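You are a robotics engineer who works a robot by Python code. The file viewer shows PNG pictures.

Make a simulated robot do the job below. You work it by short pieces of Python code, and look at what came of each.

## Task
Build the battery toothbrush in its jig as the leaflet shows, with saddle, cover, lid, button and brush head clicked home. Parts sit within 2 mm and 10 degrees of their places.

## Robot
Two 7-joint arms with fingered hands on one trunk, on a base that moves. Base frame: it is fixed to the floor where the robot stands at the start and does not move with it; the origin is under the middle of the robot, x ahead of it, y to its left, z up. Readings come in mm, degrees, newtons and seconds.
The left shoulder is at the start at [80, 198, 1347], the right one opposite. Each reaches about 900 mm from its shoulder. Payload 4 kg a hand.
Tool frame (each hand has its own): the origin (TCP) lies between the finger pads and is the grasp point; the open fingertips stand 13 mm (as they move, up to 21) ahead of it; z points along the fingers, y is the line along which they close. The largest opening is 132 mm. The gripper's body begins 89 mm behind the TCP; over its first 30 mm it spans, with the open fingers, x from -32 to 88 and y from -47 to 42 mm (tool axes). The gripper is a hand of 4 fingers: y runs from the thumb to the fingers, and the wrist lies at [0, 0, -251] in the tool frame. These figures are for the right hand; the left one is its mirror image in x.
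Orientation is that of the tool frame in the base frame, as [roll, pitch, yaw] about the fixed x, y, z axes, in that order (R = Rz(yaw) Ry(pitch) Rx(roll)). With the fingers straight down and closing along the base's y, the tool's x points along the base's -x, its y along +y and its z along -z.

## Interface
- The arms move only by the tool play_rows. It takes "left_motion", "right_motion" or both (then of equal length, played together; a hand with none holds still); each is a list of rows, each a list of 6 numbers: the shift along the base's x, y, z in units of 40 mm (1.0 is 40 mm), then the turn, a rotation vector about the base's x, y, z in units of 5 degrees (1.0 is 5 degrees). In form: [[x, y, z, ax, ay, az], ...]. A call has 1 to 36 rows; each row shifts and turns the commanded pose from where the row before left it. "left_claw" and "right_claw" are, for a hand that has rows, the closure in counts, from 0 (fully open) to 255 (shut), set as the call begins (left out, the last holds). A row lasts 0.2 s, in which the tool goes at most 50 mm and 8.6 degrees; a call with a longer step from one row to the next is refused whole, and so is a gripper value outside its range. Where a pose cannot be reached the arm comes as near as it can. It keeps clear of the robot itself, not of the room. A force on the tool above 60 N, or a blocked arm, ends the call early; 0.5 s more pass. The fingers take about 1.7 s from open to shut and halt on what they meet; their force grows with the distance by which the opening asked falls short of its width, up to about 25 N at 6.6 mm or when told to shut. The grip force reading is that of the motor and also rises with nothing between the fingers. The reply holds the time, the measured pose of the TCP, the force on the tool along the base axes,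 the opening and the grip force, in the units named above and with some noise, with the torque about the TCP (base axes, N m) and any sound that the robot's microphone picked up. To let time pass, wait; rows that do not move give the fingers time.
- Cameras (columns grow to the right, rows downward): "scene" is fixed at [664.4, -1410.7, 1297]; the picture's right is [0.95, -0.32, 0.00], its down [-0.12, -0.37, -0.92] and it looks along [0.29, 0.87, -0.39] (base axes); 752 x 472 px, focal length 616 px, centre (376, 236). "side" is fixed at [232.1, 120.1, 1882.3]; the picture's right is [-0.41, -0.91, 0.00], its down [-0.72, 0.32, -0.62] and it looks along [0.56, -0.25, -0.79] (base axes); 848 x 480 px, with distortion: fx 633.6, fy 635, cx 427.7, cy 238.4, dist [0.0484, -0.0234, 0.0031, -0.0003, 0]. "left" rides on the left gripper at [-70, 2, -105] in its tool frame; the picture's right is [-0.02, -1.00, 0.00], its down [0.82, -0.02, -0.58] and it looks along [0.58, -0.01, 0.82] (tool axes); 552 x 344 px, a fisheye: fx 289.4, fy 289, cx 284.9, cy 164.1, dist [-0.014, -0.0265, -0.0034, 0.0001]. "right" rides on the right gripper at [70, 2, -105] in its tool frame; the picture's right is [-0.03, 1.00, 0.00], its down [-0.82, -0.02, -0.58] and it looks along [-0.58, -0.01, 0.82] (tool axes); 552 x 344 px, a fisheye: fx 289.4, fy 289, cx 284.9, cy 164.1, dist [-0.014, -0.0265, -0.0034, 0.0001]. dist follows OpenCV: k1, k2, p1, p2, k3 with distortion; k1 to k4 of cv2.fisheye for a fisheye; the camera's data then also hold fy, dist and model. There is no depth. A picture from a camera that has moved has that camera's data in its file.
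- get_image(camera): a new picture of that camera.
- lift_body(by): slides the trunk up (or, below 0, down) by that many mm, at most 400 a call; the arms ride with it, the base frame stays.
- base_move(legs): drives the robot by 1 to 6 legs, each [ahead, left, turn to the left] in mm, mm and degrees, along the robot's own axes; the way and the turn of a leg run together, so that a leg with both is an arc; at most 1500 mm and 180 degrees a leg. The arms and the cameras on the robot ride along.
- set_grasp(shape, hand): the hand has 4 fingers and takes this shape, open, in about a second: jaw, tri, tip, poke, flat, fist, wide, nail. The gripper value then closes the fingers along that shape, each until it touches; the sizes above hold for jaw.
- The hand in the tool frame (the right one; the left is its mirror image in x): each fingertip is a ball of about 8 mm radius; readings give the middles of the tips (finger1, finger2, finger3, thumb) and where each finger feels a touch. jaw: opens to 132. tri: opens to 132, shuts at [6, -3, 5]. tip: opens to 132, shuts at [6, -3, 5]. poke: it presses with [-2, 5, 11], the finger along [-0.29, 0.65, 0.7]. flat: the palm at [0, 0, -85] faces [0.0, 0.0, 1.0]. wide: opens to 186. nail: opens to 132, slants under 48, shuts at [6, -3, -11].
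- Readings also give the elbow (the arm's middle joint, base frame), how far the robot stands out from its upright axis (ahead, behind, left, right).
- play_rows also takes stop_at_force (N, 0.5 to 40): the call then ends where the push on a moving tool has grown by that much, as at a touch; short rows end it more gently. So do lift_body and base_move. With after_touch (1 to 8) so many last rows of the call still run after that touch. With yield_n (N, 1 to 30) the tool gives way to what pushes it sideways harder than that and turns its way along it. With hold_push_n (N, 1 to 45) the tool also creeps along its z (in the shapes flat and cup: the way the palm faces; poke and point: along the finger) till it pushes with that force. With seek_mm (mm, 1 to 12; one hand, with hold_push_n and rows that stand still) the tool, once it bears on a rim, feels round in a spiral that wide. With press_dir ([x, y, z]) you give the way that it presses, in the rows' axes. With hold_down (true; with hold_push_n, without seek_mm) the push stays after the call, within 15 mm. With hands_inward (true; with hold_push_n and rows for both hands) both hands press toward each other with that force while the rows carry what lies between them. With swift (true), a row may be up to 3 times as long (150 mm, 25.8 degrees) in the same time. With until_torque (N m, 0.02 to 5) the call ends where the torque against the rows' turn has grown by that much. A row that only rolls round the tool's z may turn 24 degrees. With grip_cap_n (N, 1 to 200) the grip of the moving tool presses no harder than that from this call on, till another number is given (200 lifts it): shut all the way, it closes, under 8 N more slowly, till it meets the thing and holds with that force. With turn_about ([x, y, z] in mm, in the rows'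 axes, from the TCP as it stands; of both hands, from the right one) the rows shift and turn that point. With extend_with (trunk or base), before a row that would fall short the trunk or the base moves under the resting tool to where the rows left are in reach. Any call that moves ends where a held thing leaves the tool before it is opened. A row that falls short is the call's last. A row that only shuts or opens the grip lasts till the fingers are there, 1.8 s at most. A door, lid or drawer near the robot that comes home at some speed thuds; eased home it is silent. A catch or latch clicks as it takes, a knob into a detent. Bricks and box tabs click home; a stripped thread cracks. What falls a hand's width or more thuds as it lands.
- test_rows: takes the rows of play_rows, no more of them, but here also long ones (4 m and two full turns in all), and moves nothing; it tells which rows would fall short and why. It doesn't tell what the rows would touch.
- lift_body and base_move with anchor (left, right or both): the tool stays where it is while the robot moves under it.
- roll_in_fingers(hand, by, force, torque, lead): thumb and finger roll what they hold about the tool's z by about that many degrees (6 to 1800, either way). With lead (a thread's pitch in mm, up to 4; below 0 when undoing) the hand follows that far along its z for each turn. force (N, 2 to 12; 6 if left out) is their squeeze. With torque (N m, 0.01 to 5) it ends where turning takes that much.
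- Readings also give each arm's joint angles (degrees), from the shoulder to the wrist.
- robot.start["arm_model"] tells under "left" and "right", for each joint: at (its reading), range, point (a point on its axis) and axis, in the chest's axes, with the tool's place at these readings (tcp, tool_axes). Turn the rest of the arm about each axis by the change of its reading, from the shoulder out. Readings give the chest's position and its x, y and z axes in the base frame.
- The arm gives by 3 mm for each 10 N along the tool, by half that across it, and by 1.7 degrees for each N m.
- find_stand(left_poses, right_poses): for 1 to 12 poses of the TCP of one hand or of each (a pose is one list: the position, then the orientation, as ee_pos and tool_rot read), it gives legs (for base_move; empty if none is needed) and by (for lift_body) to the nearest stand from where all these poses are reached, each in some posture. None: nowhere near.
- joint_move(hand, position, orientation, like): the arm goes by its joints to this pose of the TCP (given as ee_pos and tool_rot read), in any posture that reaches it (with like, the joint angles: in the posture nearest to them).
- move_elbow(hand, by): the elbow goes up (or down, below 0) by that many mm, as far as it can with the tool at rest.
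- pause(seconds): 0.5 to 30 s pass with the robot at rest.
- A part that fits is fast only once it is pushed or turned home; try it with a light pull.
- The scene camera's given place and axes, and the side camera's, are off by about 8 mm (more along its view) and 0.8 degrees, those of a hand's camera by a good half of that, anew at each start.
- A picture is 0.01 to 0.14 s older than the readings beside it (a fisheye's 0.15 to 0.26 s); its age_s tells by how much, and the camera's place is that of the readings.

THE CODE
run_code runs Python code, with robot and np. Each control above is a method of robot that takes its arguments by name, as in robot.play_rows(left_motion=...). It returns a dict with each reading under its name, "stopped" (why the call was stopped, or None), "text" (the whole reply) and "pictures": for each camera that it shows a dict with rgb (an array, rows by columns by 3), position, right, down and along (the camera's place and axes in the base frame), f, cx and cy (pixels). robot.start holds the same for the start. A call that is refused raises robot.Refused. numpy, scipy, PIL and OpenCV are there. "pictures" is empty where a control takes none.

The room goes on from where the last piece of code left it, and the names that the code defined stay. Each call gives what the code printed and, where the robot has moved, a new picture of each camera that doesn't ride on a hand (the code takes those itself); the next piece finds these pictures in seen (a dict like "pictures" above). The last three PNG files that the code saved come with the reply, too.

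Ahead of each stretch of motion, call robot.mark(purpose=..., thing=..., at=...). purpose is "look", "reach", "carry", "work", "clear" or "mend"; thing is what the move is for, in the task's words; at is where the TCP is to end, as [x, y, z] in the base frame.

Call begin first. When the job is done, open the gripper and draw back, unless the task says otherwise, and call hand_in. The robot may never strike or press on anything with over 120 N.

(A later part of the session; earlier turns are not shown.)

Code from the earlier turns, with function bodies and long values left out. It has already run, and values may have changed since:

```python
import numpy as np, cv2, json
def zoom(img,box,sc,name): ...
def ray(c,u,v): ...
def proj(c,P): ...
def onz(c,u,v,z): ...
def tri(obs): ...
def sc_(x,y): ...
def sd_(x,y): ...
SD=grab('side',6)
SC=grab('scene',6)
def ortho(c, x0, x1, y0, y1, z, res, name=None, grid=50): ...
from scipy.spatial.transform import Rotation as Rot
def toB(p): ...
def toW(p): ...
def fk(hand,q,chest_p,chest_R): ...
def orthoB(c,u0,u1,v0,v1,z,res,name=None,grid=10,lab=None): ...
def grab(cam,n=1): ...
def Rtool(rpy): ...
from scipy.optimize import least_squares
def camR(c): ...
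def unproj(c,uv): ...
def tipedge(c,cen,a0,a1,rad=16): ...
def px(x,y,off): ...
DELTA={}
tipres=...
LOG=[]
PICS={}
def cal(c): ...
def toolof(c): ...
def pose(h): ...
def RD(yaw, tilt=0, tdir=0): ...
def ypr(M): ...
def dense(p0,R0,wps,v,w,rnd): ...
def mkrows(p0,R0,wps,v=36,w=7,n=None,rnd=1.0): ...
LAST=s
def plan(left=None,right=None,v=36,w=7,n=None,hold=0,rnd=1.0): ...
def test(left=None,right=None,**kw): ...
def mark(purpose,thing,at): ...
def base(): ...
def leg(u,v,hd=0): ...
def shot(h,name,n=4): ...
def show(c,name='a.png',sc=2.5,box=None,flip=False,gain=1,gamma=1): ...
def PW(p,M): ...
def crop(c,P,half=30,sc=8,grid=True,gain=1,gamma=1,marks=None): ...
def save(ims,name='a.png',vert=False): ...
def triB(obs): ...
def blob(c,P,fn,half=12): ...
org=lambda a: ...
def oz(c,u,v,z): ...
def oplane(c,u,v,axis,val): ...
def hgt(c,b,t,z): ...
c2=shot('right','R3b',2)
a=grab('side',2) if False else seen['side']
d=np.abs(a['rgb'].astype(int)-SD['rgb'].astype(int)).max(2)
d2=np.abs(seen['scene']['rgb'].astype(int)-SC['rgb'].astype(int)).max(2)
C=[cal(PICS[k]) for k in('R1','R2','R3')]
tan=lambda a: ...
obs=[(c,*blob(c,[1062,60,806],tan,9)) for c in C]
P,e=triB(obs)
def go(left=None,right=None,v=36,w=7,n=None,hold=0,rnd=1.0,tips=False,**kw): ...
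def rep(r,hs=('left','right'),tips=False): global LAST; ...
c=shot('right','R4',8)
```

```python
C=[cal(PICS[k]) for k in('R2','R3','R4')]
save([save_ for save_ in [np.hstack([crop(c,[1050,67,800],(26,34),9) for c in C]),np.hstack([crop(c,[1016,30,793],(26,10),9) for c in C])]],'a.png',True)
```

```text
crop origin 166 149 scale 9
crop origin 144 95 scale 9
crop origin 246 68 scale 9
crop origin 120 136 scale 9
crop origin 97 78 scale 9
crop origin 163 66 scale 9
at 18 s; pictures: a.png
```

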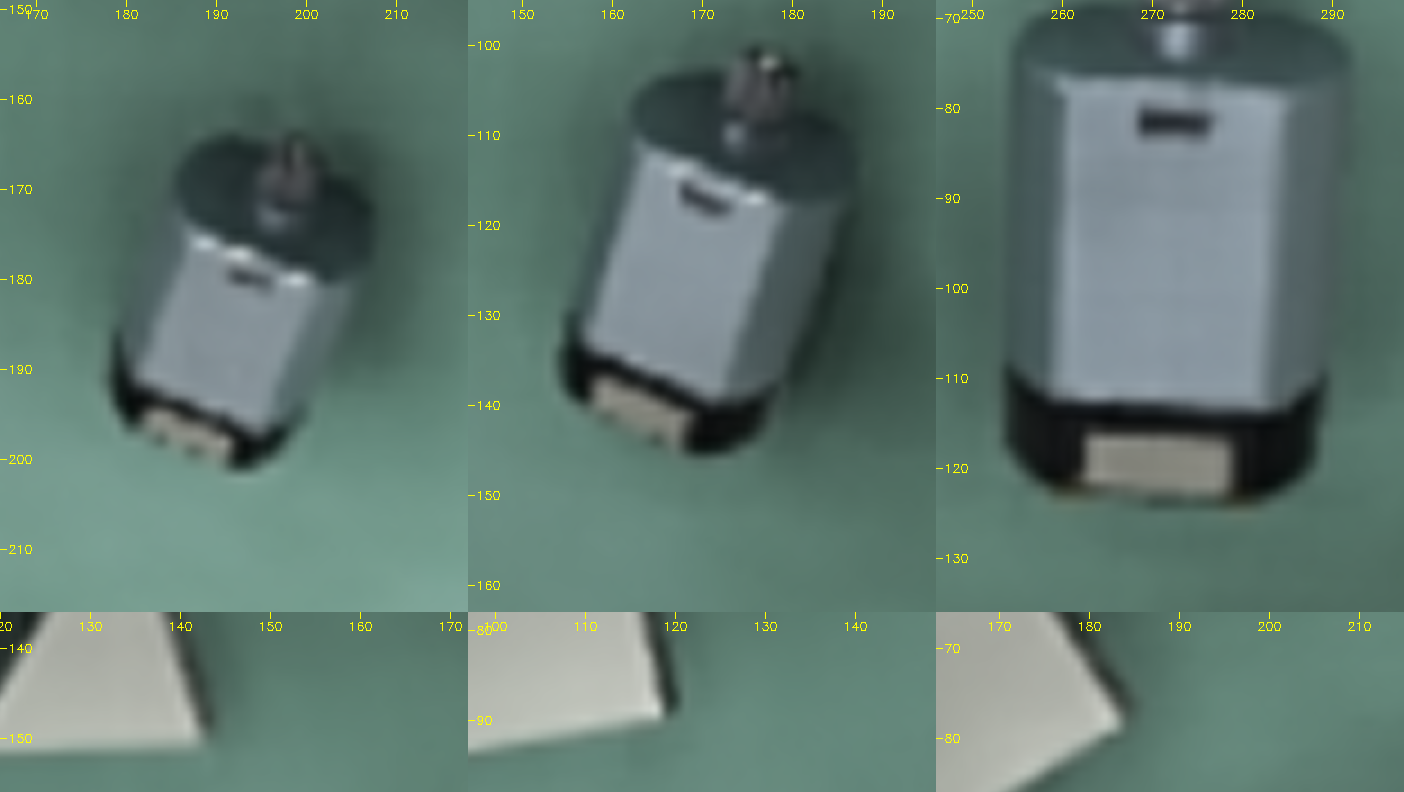

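```python
TRK={'slot':[('R2',193.8,179.8),('R3',170.3,117.1),('R4',272.55,81.7)],
     'tan':[('R2',186.9,197.5),('R3',163.3,140.9),('R4',270.7,119.4)],
     'foot':[('R2',142.7,151.2),('R3',119,89.7),('R4',184.1,78.4)]}
def trk(t): return triB([(cal(PICS[k]),u,v) for k,u,v in t])
for k,t in TRK.items(): print(k,*trk(t))
def ballmarks(c,tips,rad=8):
    p,Rt=toolof(PICS[c]) if isinstance(c,str) else None;cc=cal(PICS[c]);o=[]
    for tp in tips:
        P=p+Rt@np.array(tp,float);d=P-cc['position'];d/=np.linalg.norm(d);a=np.cross(d,[0,0,1]);a/=np.linalg.norm(a);b=np.cross(d,a)
        o+=[toB(P+rad*(a*np.cos(k)+b*np.sin(k))) for k in np.linspace(0,6.28,24)]
    return np.array(o)
c=C[2]
save(crop(c,(272,145),(110,60),6,gamma=0.7,marks=[(ballmarks('R4',[[18,32.3,5],[-18,32.3,5],[-18,-32.3,5],[18,-32.3,5]]),(255,0,0))]))
for z in (806,807,808):
    print(z,[oz(c,*q,z) for q in [(260,76.6),(285,78.6),(258.7,112),(283,113.7),(270.3,123.4)]])
```

```text
slot [1035.     75.26  813.7 ] [0.41, 0.7, 0.37]
tan [1053.03   65.41  813.91] [0.34, 0.58, 0.3]
foot [1014.24   32.12  803.58] [0.49, 0.86, 0.53]
crop origin 162 85 scale 6
806 [array([1032.24,   69.07,  806.  ]), array([1038.69,   80.05,  806.  ]), array([1049.8 ,   59.26,  806.  ]), array([1056.3 ,   70.62,  806.  ]), array([1058.67,   61.82,  806.  ])]
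807 [array([1031.99,   69.29,  807.  ]), array([1038.4 ,   80.19,  807.  ]), array([1049.42,   59.55,  807.  ]), array([1055.88,   70.83,  807.  ]), array([1058.23,   62.09,  807.  ])]
808 [array([1031.74,   69.51,  808.  ]), array([1038.11,   80.33,  808.  ]), array([1049.05,   59.84,  808.  ]), array([1055.47,   71.04,  808.  ]), array([1057.8 ,   62.36,  808.  ])]
at 18 s; pictures: a.png
```

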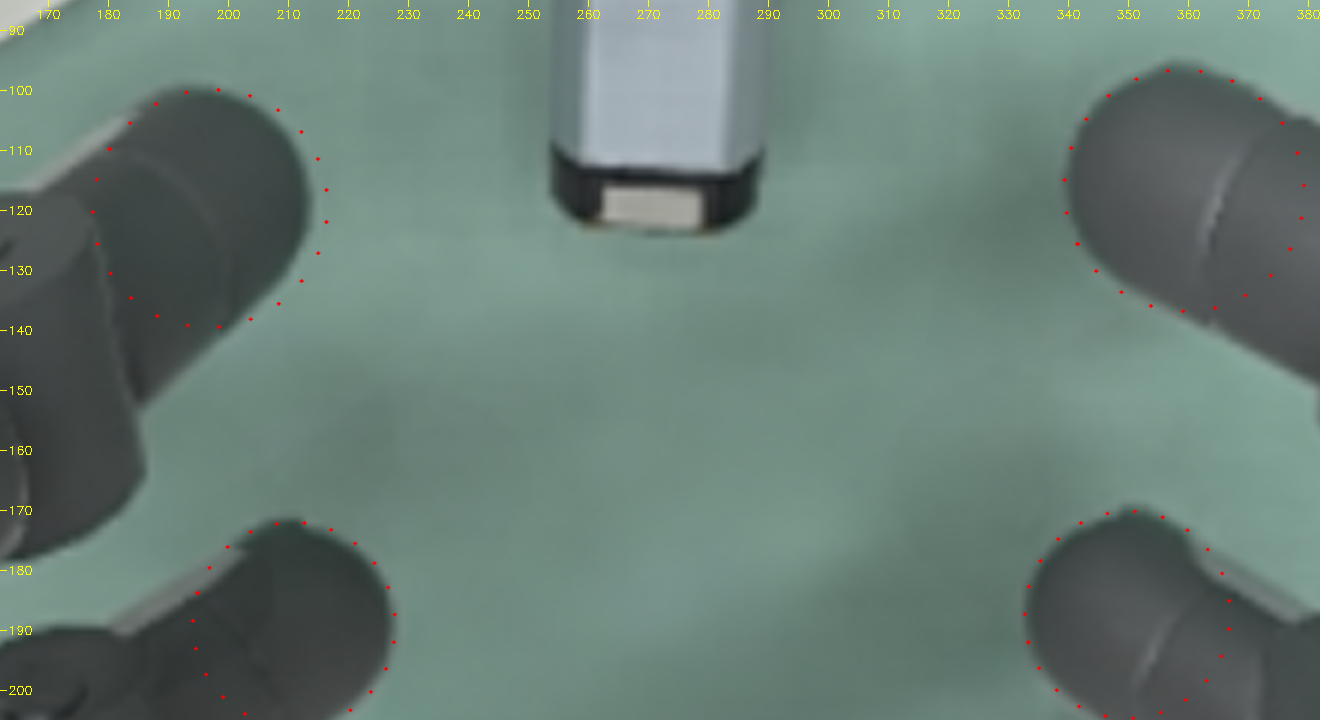

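```python
import itertools
for k,t in TRK.items():
    for a,b in itertools.combinations(t,2): print(k,a[0],b[0],*trk([a,b]))
def orthoF(c,u0,u1,v0,v1,z,res):
    xs=np.arange(u1,u0,-res);ys=np.arange(v1,v0,-res);X,Y=np.meshgrid(xs,ys,indexing='ij')
    uv=proj(c,toW(np.stack([X.ravel(),Y.ravel(),np.full(X.size,z)],1))).reshape(X.shape+(2,)).astype(np.float32)
    return cv2.remap(c['rgbf'],uv[...,0],uv[...,1],cv2.INTER_CUBIC)
ims=[]
for k in ('R1','R2','R3','R4'):
    g=np.log(orthoF(cal(PICS[k]),960,1150,0,280,795,0.75)[...,1].clip(1));g=cv2.GaussianBlur(g,(0,0),1.2)-cv2.GaussianBlur(g,(0,0),6)
    ims.append(np.dstack([np.clip(128+g*5000,0,255).astype(np.uint8)]*3))
save([np.hstack(ims[:2]),np.hstack(ims[2:])],'a.png',True)
save([crop(cal(PICS[k]),P,(26,20),8) for k in ('R0','R1') for P in ([1016,30,797],[1045,70,808])],'b.png')
```

```text
slot R2 R3 [1032.64   77.03  817.27] [0.15, 0.15]
slot R2 R4 [1035.38   75.18  813.76] [0.16, 0.16]
slot R3 R4 [1035.79   74.36  811.  ] [0.34, 0.34]
tan R2 R3 [1050.99   66.92  816.56] [0.25, 0.25]
tan R2 R4 [1053.18   65.35  814.19] [0.12, 0.12]
tan R3 R4 [1054.25   64.34  811.04] [0.21, 0.21]
foot R2 R3 [1012.36   34.91  807.29] [0.34, 0.34]
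foot R2 R4 [1014.5    32.07  804.03] [0.27, 0.27]
foot R3 R4 [1015.15   29.02  798.17] [0.02, 0.02]
crop origin 163 218 scale 8
crop origin 188 235 scale 8
crop origin 152 144 scale 8
crop origin 185 168 scale 8
at 18 s; pictures: a.png, b.png
```

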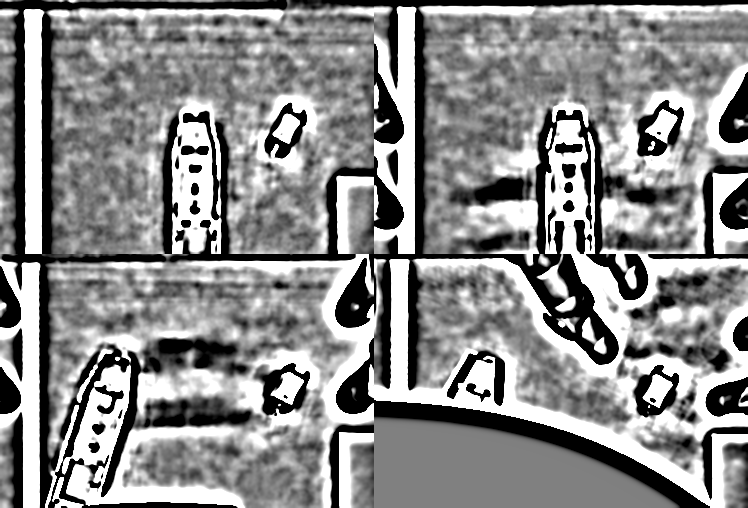

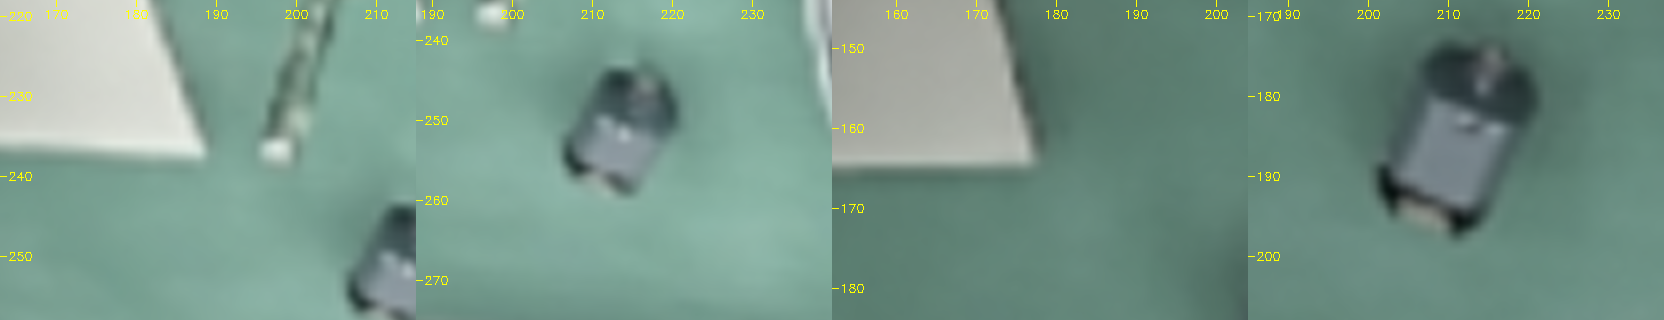

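```python
TRK['foot']+=[('R0',188.9,237.7),('R1',177.6,164.5)];TRK['tan']+=[('R1',206.7,195.1)];TRK['slot']+=[('R1',212.4,183.7)]
TRK['or']=[('R0',248.35,206.4),('R1',262.8,102.7),('R2',276.2,43.0)]
for k,t in TRK.items():
    t=[x for x in t if x[0] in('R0','R1','R2')]
    for a,b in itertools.combinations(t,2): print(k,a[0],b[0],*trk([a,b]))
for l in LOG: print(l['time'],l['chest position'],l['robot x, y, heading'],l['chest axes'][2])
```

```text
slot R2 R1 [1038.67   73.37  808.5 ] [0.7, 0.7]
tan R2 R1 [1058.23   62.24  807.44] [0.75, 0.75]
foot R2 R0 [1021.68   25.43  791.56] [1.06, 1.06]
foot R2 R1 [1018.47   27.76  795.87] [1.01, 1.01]
foot R0 R1 [1019.53   27.01  792.65] [0.17, 0.17]
or R0 R1 [939.92 140.08 795.88] [0.65, 0.65]
or R0 R2 [940.64 140.08 795.17] [0.79, 0.79]
or R1 R2 [941.09 140.64 793.43] [0.16, 0.16]
3.4 [295.5, 457.5, 1346.2] [296.0, 458.4, 12.5] [-0.0001, -0.0019, 1.0]
7.1 [297.3, 460.7, 1349.4] [296.1, 458.5, 12.5] [0.0015, 0.0001, 1.0]
10.1 [298.0, 459.4, 1348.4] [296.1, 458.5, 12.5] [0.002, 0.0002, 1.0]
14.8 [352.8, 478.9, 1348.4] [349.4, 476.9, 12.3] [0.005, 0.0011, 1.0]
15.7 [347.8, 476.5, 1349.7] [349.1, 476.7, 12.3] [0.0015, 0.0001, 1.0]
18.1 [347.6, 476.5, 1349.0] [349.0, 476.7, 12.3] [0.0023, 0.0, 1.0]
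at 18 s; pictures: none, as the robot has not moved
```

```python
GP={'right':np.array([18.,0,5]),'left':np.array([-18.,0,5])}
def RH(h,cy,tilt=0,roll=0):
    # cy: bench direction from the hand's axis to its camera; tilt lowers the camera side; roll leans about that direction
    M=RD(cy if h=='right' else cy+180,tilt,cy+180);a=np.radians(cy)
    return Rot.from_rotvec(np.radians(roll)*np.array([np.cos(a),np.sin(a),0])).as_matrix()@M
def G(h,p,M,g=None): return (np.array(p,float)-M@(GP[h] if g is None else np.array(g,float)),M)
def gpos(h,g=None):
    p,M=pose(h);return p+M@(GP[h] if g is None else np.array(g,float))
def claw(w): return int(round(np.clip(255*(1-w/132.),0,255)))
c=cal(PICS['R4']);f=oz(c,272.5,77.6,811);b=oz(c,270.3,123.4,811);d=(b-f)/np.linalg.norm(b-f);print(f,b,np.linalg.norm(b-f))
yaw=np.degrees(np.arctan2(-d[1],-d[0]));g=f+19*d;g[2]=809.3;print(yaw,g)
M=RH('right',yaw,10)
mark('reach','motor',G('right',g,M)[0])
go(right=[G('right',g+[0,0,18],M),G('right',g,M)],v=12,hold=3,right_claw=claw(34),tips=True)
print(gpos('right'))
c=shot('right','R5',6);save(crop(c,(276,125),(100,75),6,gamma=0.7))
```

```text
[1034.14   75.45  811.  ] [1056.49   63.17  811.  ] 25.504038683604364
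151.21771020237125 [1050.79   66.3   809.3 ]
t 20.1 stopped None []
  right B [1065.05   58.87  817.54] ypr [151.37   8.76  -4.78] ee-d [2.9 0.2 1. ] F [ 0.4 -0.5  3. ] T [ 0.1   0.06 -0.02] w 35.1 g 0.1 q [ 14  26  18  46 148  96  76]
   tips [[18.1, 24.3, 4.8], [-17.0, 24.7, 5.6], [-17.4, -25.2, 5.7], [18.1, -25.4, 4.4]]
    right_mean force [0.46, -0.16, 2.6]
    right_touch [[22.9, 23.4, 14.3], None, None, None]
[1050.25   66.95  809.49]
crop origin 176 50 scale 6
at 20 s; pictures: scene, side, a.png
```

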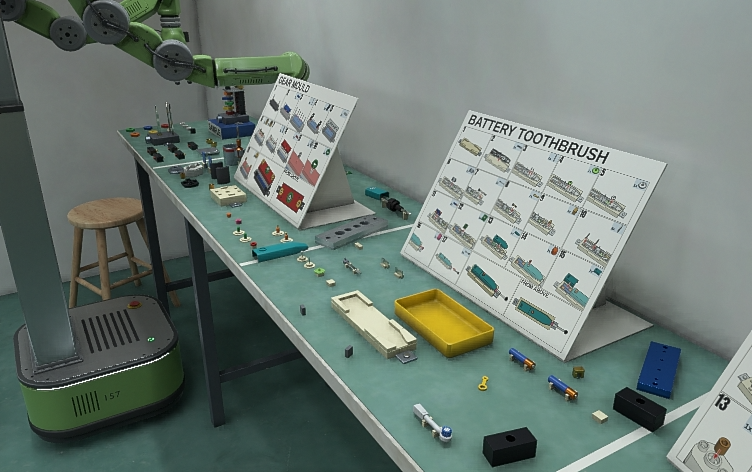

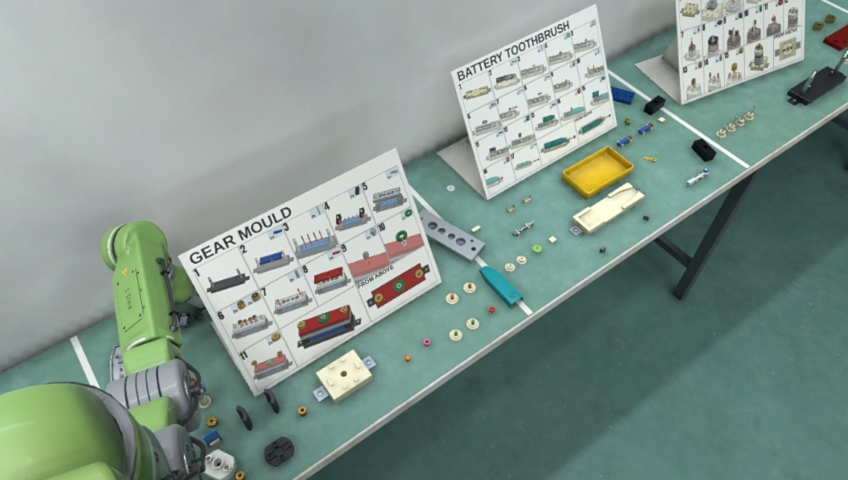

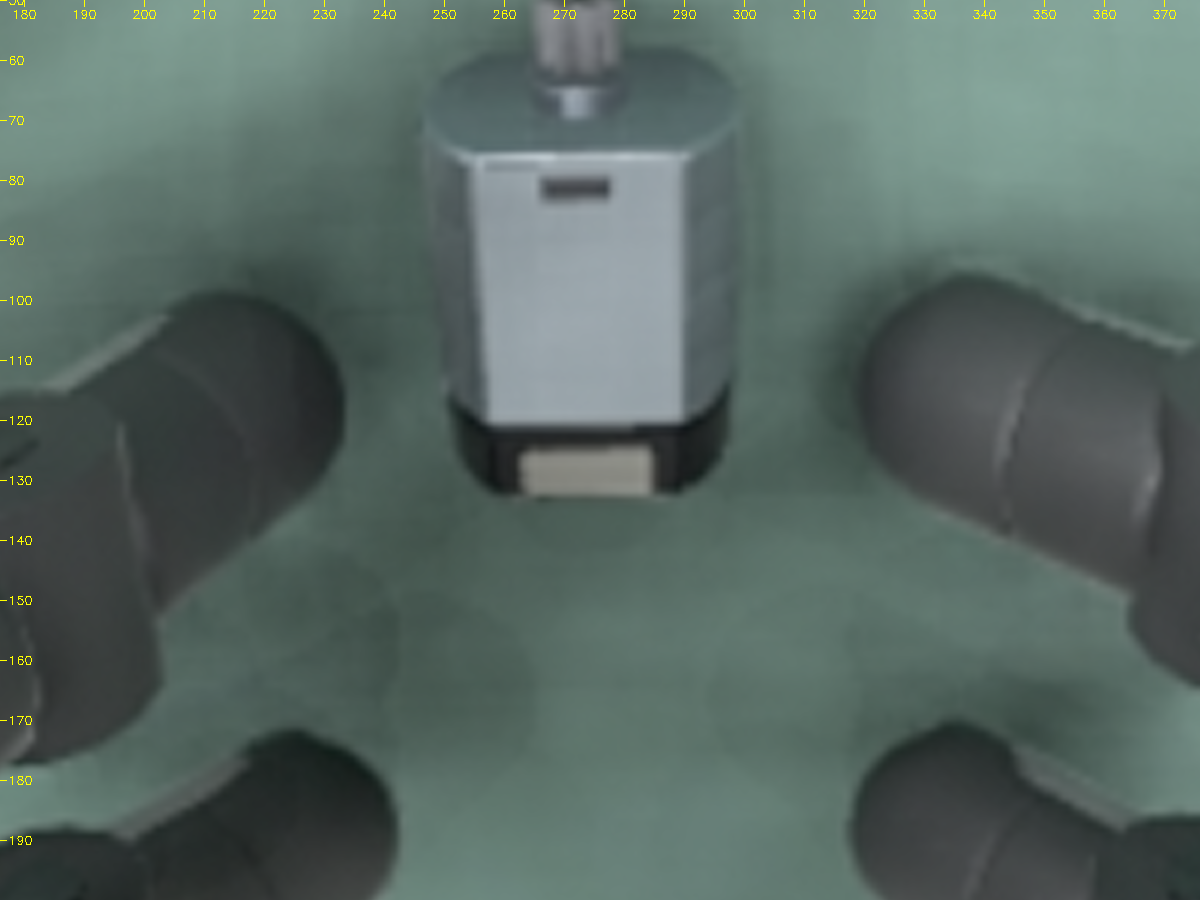

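```python
TRK['slot']+=[('R5',272,81.3)];TRK['tan']+=[('R5',273.8,128.5)]
for k in ('slot','tan'):
    t=[x for x in TRK[k] if x[0] in('R3','R4','R5')]
    for a,b in itertools.combinations(t,2): print(k,a[0],b[0],*trk([a,b]))
c=cal(PICS['R5']);print(toB(c['position']),toB(PICS['R5']['position']),toB(cal(PICS['R4'])['position']))
print(LAST['text'])
show(c,'a.png',2.5,flip=True,gamma=0.8);
```

```text
slot R3 R4 [1035.79   74.36  811.  ] [0.34, 0.34]
slot R3 R5 [1036.5    72.96  808.33] [0.2, 0.2]
slot R4 R5 [1036.2    73.75  809.35] [0.59, 0.59]
tan R3 R4 [1054.25   64.34  811.04] [0.21, 0.21]
tan R3 R5 [1058.1    60.46  803.94] [0.01, 0.01]
tan R4 R5 [1054.38   63.69  810.28] [0.67, 0.67]
[994.92 101.8  900.81] [989.51 102.41 908.8 ] [997.21 100.01 947.46]
time: 20.1
left_ee_pos: [692.5, 669.7, 1007.0]
left_tool_rot: [-180.0, -0.1, 11.9]
left_ft_force: [-0.4, 0.3, 0.3]
left_mean force: [0.06, 0.16, 0.03]
left_ft_torque: [0.03, 0.02, 0.02]
left_width: 131.8
left_grip_force: 0.1
left_shape: jaw
left_fingertips: [[-18.6, 74.4, 4.8], [18.4, 74.1, 5.8], [18.4, -74.2, 5.1], [-18.5, -74.0, 5.7]]
left_joint angles: [-15.7, -46.6, 93.7, 71.4, 104.6, 165.0, 29.7]
left_elbow: [404.7, 684.1, 1144.7]
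right_ee_pos: [1032.3, 279.8, 818.5]
right_tool_rot: [179.9, 9.9, 163.4]
right_ft_force: [0.5, -0.4, 3.0]
right_mean force: [0.46, -0.16, 2.6]
right_ft_torque: [0.09, 0.08, -0.02]
right_width: 35.1
right_grip_force: 0.1
right_shape: tip
right_fingertips: [[18.1, 24.3, 4.8], [-17.0, 24.7, 5.6], [-17.4, -25.2, 5.7], [18.1, -25.4, 4.4]]
right_touch: [[22.9, 23.4, 14.3], -, -, -]
right_joint angles: [13.5, 26.2, 17.6, 46.3, 148.2, 96.4, 76.5]
right_elbow: [685.4, 298.4, 1103.3]
right joints allow a turn about the tool's z of: [90.0, -250.0]
trunk travel left (down, up): [-758.0, 82.0]
robot x, y, heading: [349.0, 476.7, 12.3]
stands out: [676.0, 275.0, 297.0, 405.0]
chest position: [346.9, 476.1, 1348.9]
chest axes: [[0.9765, 0.2154, -0.0018], [-0.2154, 0.9765, 0.0003], [0.0018, 0.0, 1.0]]
at 20 s; pictures: a.png
```

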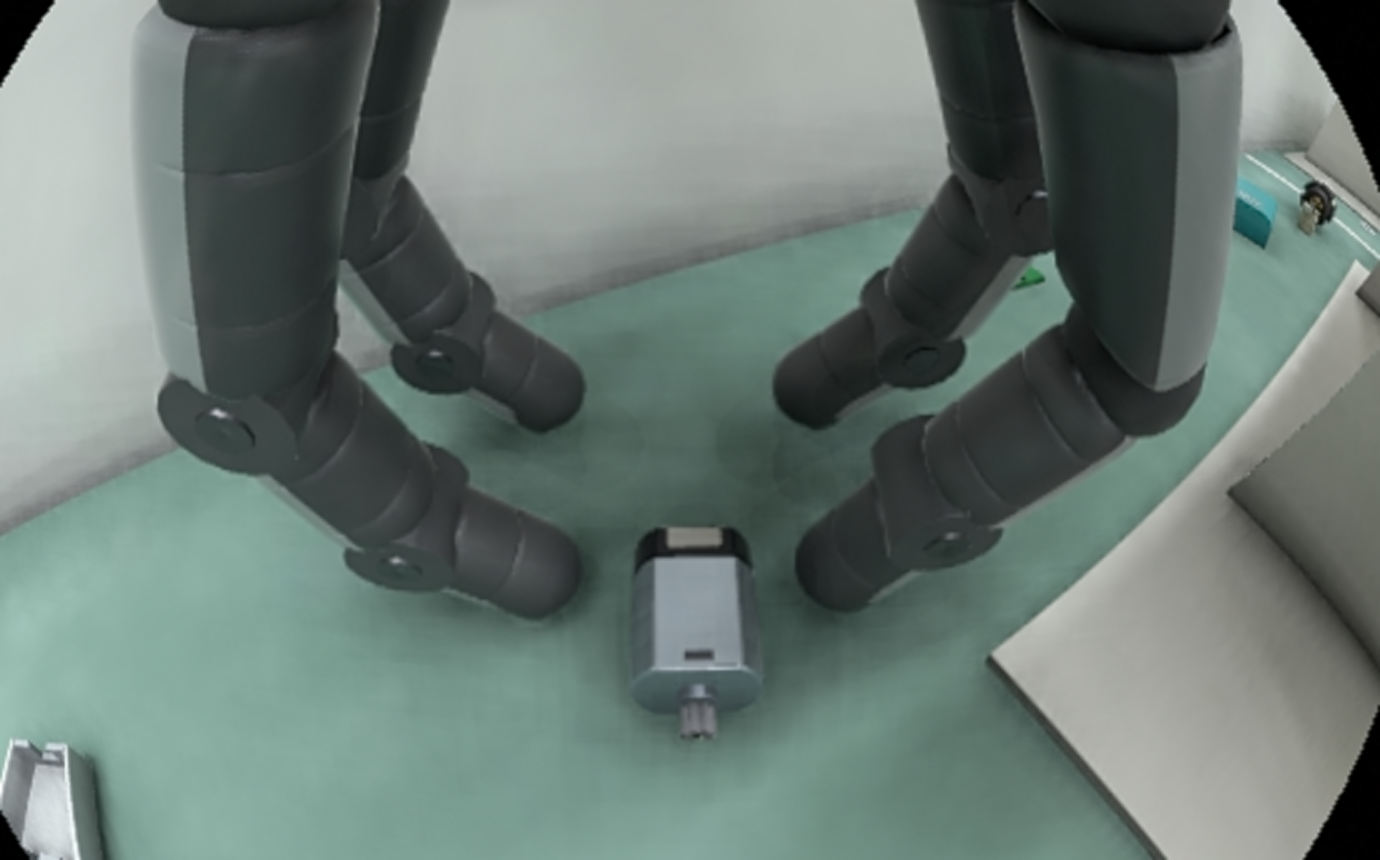

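```python
c=cal(PICS['R5'])
save([crop(c,(156,81),(20,20),12),crop(cal(PICS['R4']),(184,78),(20,20),12),crop(c,(340,110),(30,20),12,gamma=0.6)])
```

```text
crop origin 136 61 scale 12
crop origin 164 58 scale 12
crop origin 310 90 scale 12
at 20 s; pictures: a.png
```

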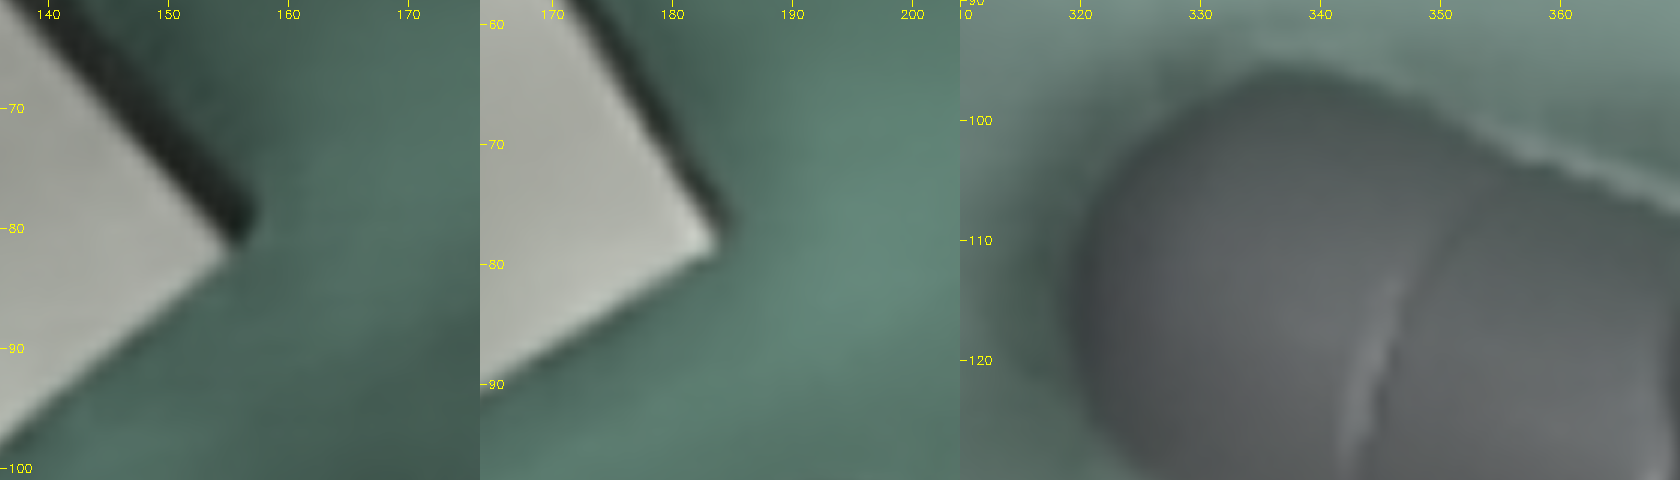

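```python
TRK['foot']+=[('R5',155.4,82.1)]
t=[x for x in TRK['foot'] if x[0] in('R3','R4','R5')]
for a,b in itertools.combinations(t,2): print(a[0],b[0],*trk([a,b]))
def calx(c,x,e=None):
    c=dict(c);R0=camR(c);Rc=R0@Rot.from_rotvec(np.radians(x[3:6])).as_matrix();p=c['position']+R0@x[:3]
    if e is not None:
        p=p+e[:3];Rc=Rot.from_rotvec(np.radians(e[3:6])).as_matrix()@Rc
    c['position']=p;c['right'],c['down'],c['along']=Rc[:,0],Rc[:,1],Rc[:,2];return c
def BA(h,TR,sp=0.7,sr=0.05,stip=0.8,spx=0.3,pr=True):
    vs=sorted({o[0] for t in TR.values() for o in t});ks=list(TR);P0=np.array([toW(trk(TR[k])[0]) for k in ks])
    def f(x):
        d=x[:6];E=x[6:6+6*len(vs)].reshape(-1,6);P=x[6+6*len(vs):].reshape(-1,3)
        cs={v:calx(PICS[v],d,E[i]) for i,v in enumerate(vs)};o=[]
        for k,p in zip(ks,P):
            for v,a,b in TR[k]: o.append((proj(cs[v],p)[0]-[a,b])/spx)
        return np.concatenate([np.concatenate(o),tipres(h,d)/stip,d[:3]/6,d[3:]/0.45,(E[:,:3]/sp).ravel(),(E[:,3:]/sr).ravel()])
    o=least_squares(f,np.concatenate([DELTA[h],np.zeros(6*len(vs)),P0.ravel()]),loss='soft_l1');x=o.x
    n=2*sum(len(t) for t in TR.values())
    print('delta',x[:6],'px rms',(o.fun[:n]*spx).std(),'tip rms',tipres(h,x[:6]).std(),'cost',o.cost)
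    if pr:
        for i,v in enumerate(vs): print(v,toB(x[6+6*i:9+6*i]),x[9+6*i:12+6*i])
        for k,p in zip(ks,x[6+6*len(vs):].reshape(-1,3)): print(k,toB(p))
    return x
x=BA('right',TRK);x=BA('right',TRK,sp=0.02,sr=0.002,stip=50)
```

```text
R3 R4 [1015.15   29.02  798.17] [0.02, 0.02]
R3 R5 [1011.84   36.12  809.08] [0.37, 0.37]
R4 R5 [1014.05   30.41  801.51] [0.71, 0.71]
delta [ 2.11 -3.05  9.16 -0.12  0.14 -0.4 ] px rms 0.15081051436287146 tip rms 0.25688095740678196 cost 12.687256254622332
R0 [0.41 0.48 0.65] [ 0.01 -0.03  0.01]
R1 [-0.2  -0.15 -0.37] [-0.    0.01  0.  ]
R2 [-1.38 -0.06 -0.17] [-0.    0.01 -0.01]
R3 [ 0.03 -0.34  0.26] [-0.01 -0.   -0.  ]
R4 [-0.23 -0.06 -0.36] [ 0.    0.   -0.01]
R5 [1.29 0.36 0.1 ] [ 0.   -0.01  0.01]
slot [1035.28   74.89  813.21]
tan [1053.2    64.95  813.54]
foot [1014.68   30.92  801.86]
or [938.59 141.05 801.65]
delta [  3.25 -12.15  16.89  -0.11   0.07  -1.08] px rms 0.4523563026145948 tip rms 1.0720801433223188 cost 28.664928204575787
R0 [ 0. -0.  0.] [-0. -0. -0.]
R1 [ 0.  0. -0.] [0. 0. 0.]
R2 [-0. -0. -0.] [-0.  0. -0.]
R3 [0. 0. 0.] [ 0. -0.  0.]
R4 [-0.   -0.01  0.  ] [-0.  0. -0.]
R5 [0. 0. 0.] [ 0. -0.  0.]
slot [1032.15   76.83  804.6 ]
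tan [1049.93   67.19  804.51]
foot [1012.8    32.6   792.01]
or [937.65 141.06 787.27]
at 20 s; pictures: none, as the robot has not moved
```

```python
c=cal(PICS['R5']);f=oz(c,272.5,76,813.3);b=oz(c,273.8,132.3,813.3);d=(b-f)/np.linalg.norm(b-f);print(f,b,np.linalg.norm(b-f),np.degrees(np.arctan2(-d[1],-d[0])))
g0=gpos('right');print('G along',(g0-f)@d,'across',np.cross(d,g0-f)[2])
g=f+18.5*d;g[2]=812.8
# the tips' middle as the picture shows it
mid=oz(c,276.3,117,g0[2]);print('mid seen',mid,g0);g[:2]-=(mid-g0)[:2]*1.0
M=pose('right')[1]
go(right=[G('right',g,M)],hold=1)
go(right=[(None,None)],hold=4,right_claw=255,grip_cap_n=12,tips=True)
c=shot('right','R6',4);save(crop(c,(276,125),(100,75),6,gamma=0.7))
```

```text
[1032.37   75.73  813.3 ] [1053.6    63.48  813.3 ] 24.511514682653733 150.01711379263116
G along 19.873561257858857 across 1.3274408128772155
mid seen [1050.12   66.59  809.49] [1050.25   66.95  809.49]
t 21.0 stopped None []
  right B [1064.42   58.75  820.16] ypr [151.52   8.69  -4.66] ee-d [-1.   0.7  0. ] F [-0.   0.3  0.5] T [-0.   -0.01  0.  ] w 34.3 g 0.0 q [ 14  25  18  47 148  97  76]
t 23.1 stopped None []
  right B [1065.76   60.05  821.93] ypr [151.42   8.96  -4.8 ] ee-d [-0.5 -1.8 -0.4] F [-0.6  0.1  4.9] T [0.01 0.08 0.  ] w 10.7 g 5.1 q [ 14  25  18  47 148  98  76]
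   tips [[18.1, 12.0, 3.5], [-17.8, 4.6, 4.6], [-17.9, -5.3, 3.9], [18.1, -11.4, 4.6]]
    right_mean force [0.02, -0.08, 0.31]
    right_touch [[19.2, 8.5, 6.0], None, None, [19.9, -7.1, 6.1]]
crop origin 176 50 scale 6
at 23 s; pictures: scene, side, a.png
```

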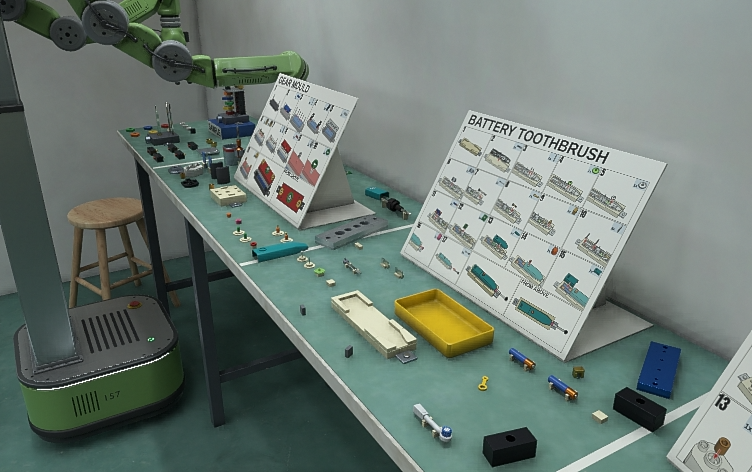

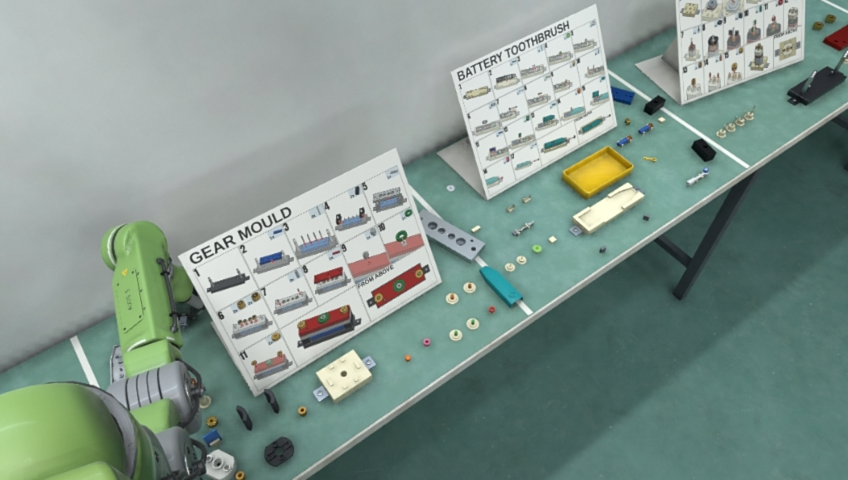

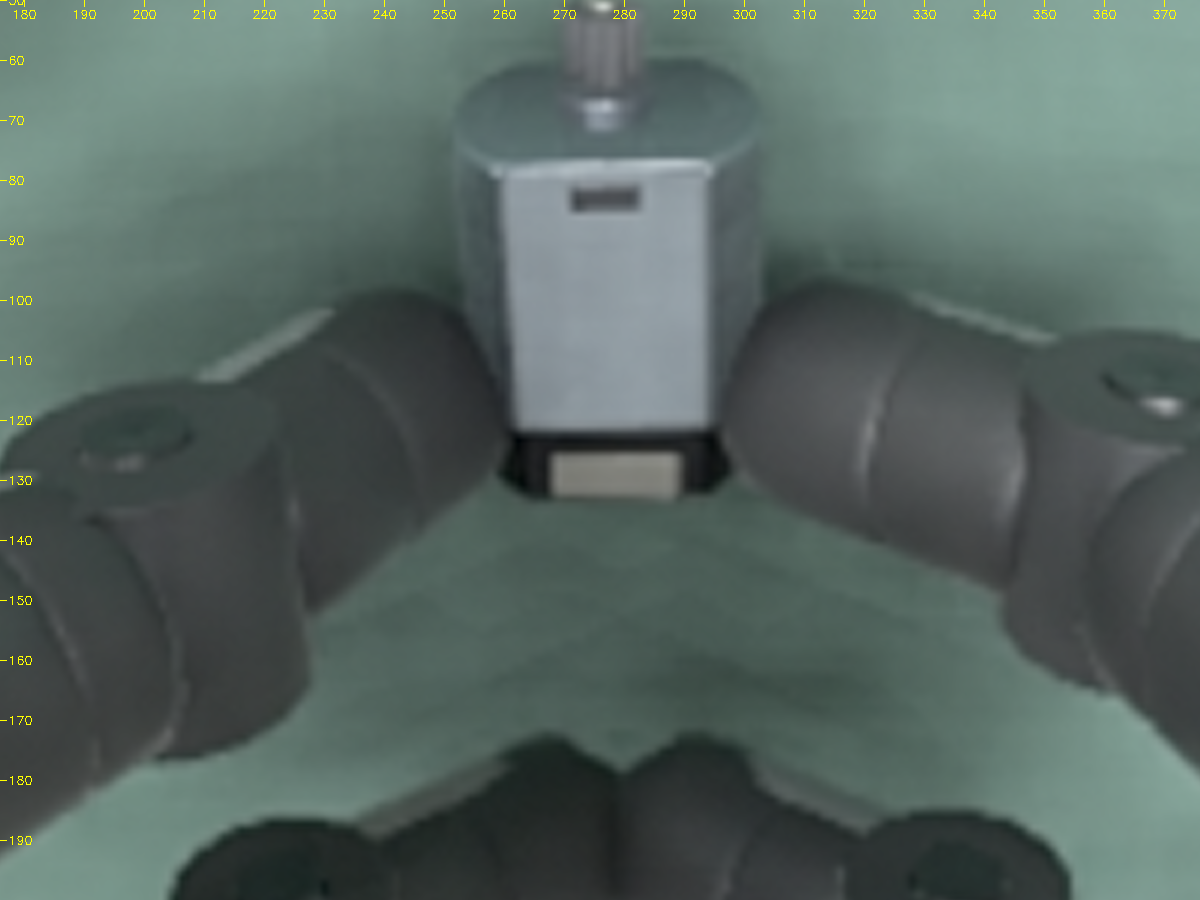

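```python
r=rep(robot.pause(seconds=0.5),['right'],True)
c=shot('right','R6',4);save(crop(c,(276,125),(100,75),6,gamma=0.7))
```

```text
t 23.6 stopped None []
  right B [1064.92   58.95  823.35] ypr [151.4    8.8   -4.72] ee-d [0.6 0.9 0.2] F [-0.2 -0.7  5.5] T [0.04 0.09 0.01] w 8.0 g 5.4 q [ 14  26  18  47 148  98  76]
   tips [[17.9, 12.1, 3.6], [-17.9, 5.9, 3.8], [-18.0, -6.4, 4.2], [18.1, -11.4, 4.6]]
    right_mean force [-0.2, -0.02, 5.62]
    right_touch [[18.8, 6.9, 7.1], None, None, [18.7, -7.2, 7.0]]
crop origin 176 50 scale 6
at 24 s; pictures: scene, side, a.png
```

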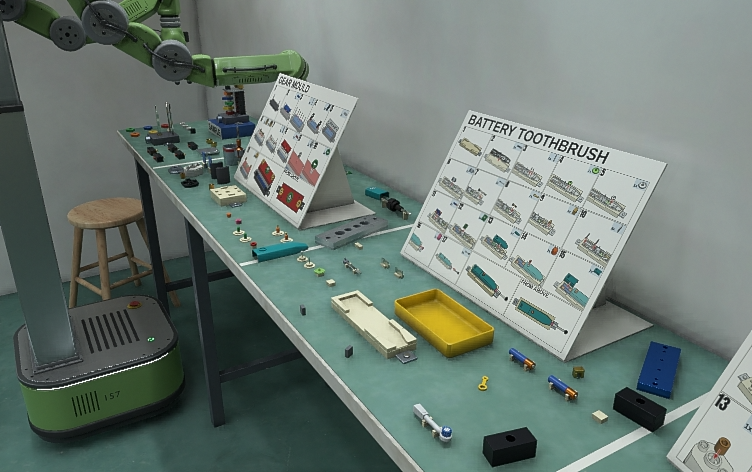

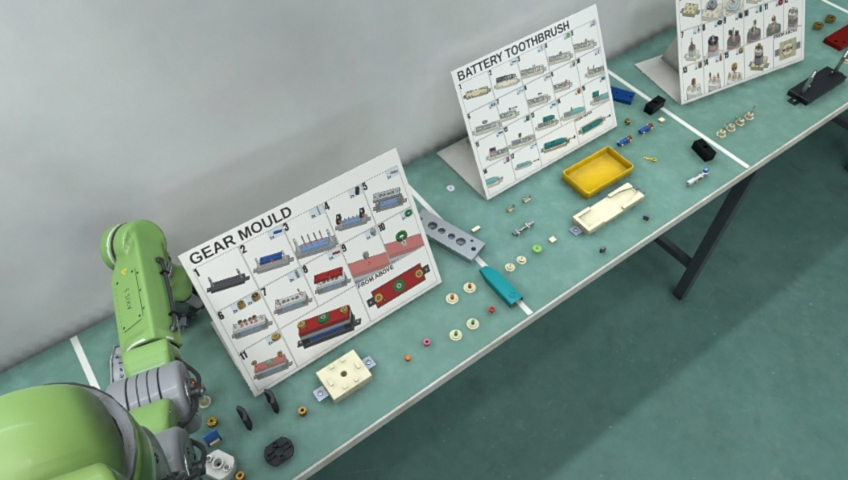

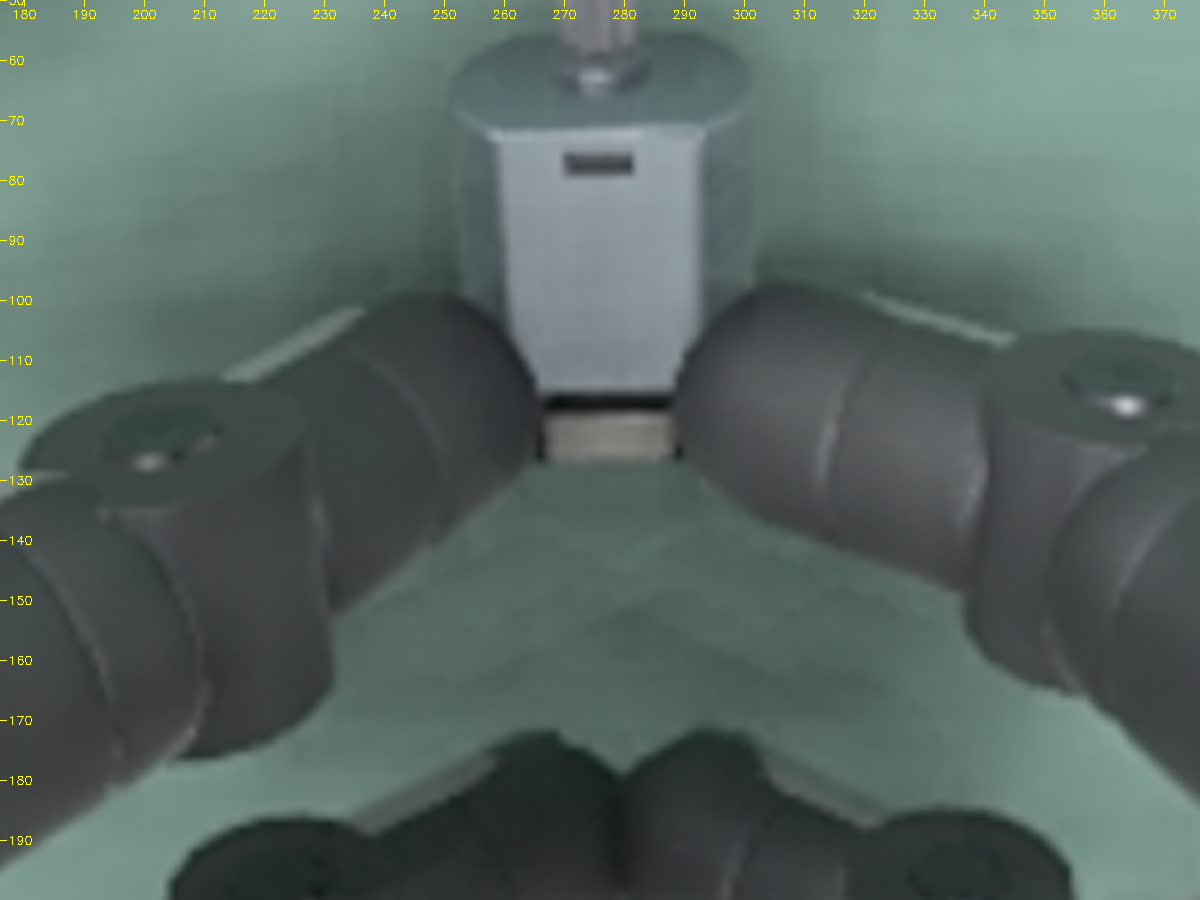

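```python
mark('mend','motor',G('right',[1048.5,66.8,822],M)[0])
M=RH('right',151,10)
go(right=[G('right',[1048.8,66.8,824],M)],right_claw=claw(40),n=3)
rep(robot.set_grasp(shape='nail',hand='right'),[])
go(right=[(None,None)],right_claw=claw(28),hold=1,tips=True)
c=shot('right','R7',4);save(crop(c,(276,140),(130,100),5,gamma=0.7))
```

```text
t 24.6 stopped None []
  right B [1061.42   57.42  828.49] ypr [150.87   8.66  -4.76] ee-d [ 0.3  1.3 -0.8] F [-0.4  0.4  0.4] T [-0.03  0.01 -0.01] w 27.4 g 0.1 q [ 14  24  20  48 147 100  75]
t 25.6 stopped None []
t 28.1 stopped None []
  right B [1061.6    57.35  828.4 ] ypr [150.86   8.66  -4.77] ee-d [ 0.5  1.2 -0.8] F [ 0.6  0.2 -0.9] T [ 0.03  0.03 -0.03] w 27.9 g 0.1 q [ 14  24  20  48 147 100  75]
   tips [[18.4, 20.9, -10.5], [-18.3, 21.4, -10.8], [-18.4, -21.2, -10.3], [17.8, -22.6, -11.7]]
    right_mean force [0.15, 0.11, 0.0]
crop origin 146 40 scale 5
at 28 s; pictures: scene, side, a.png
```

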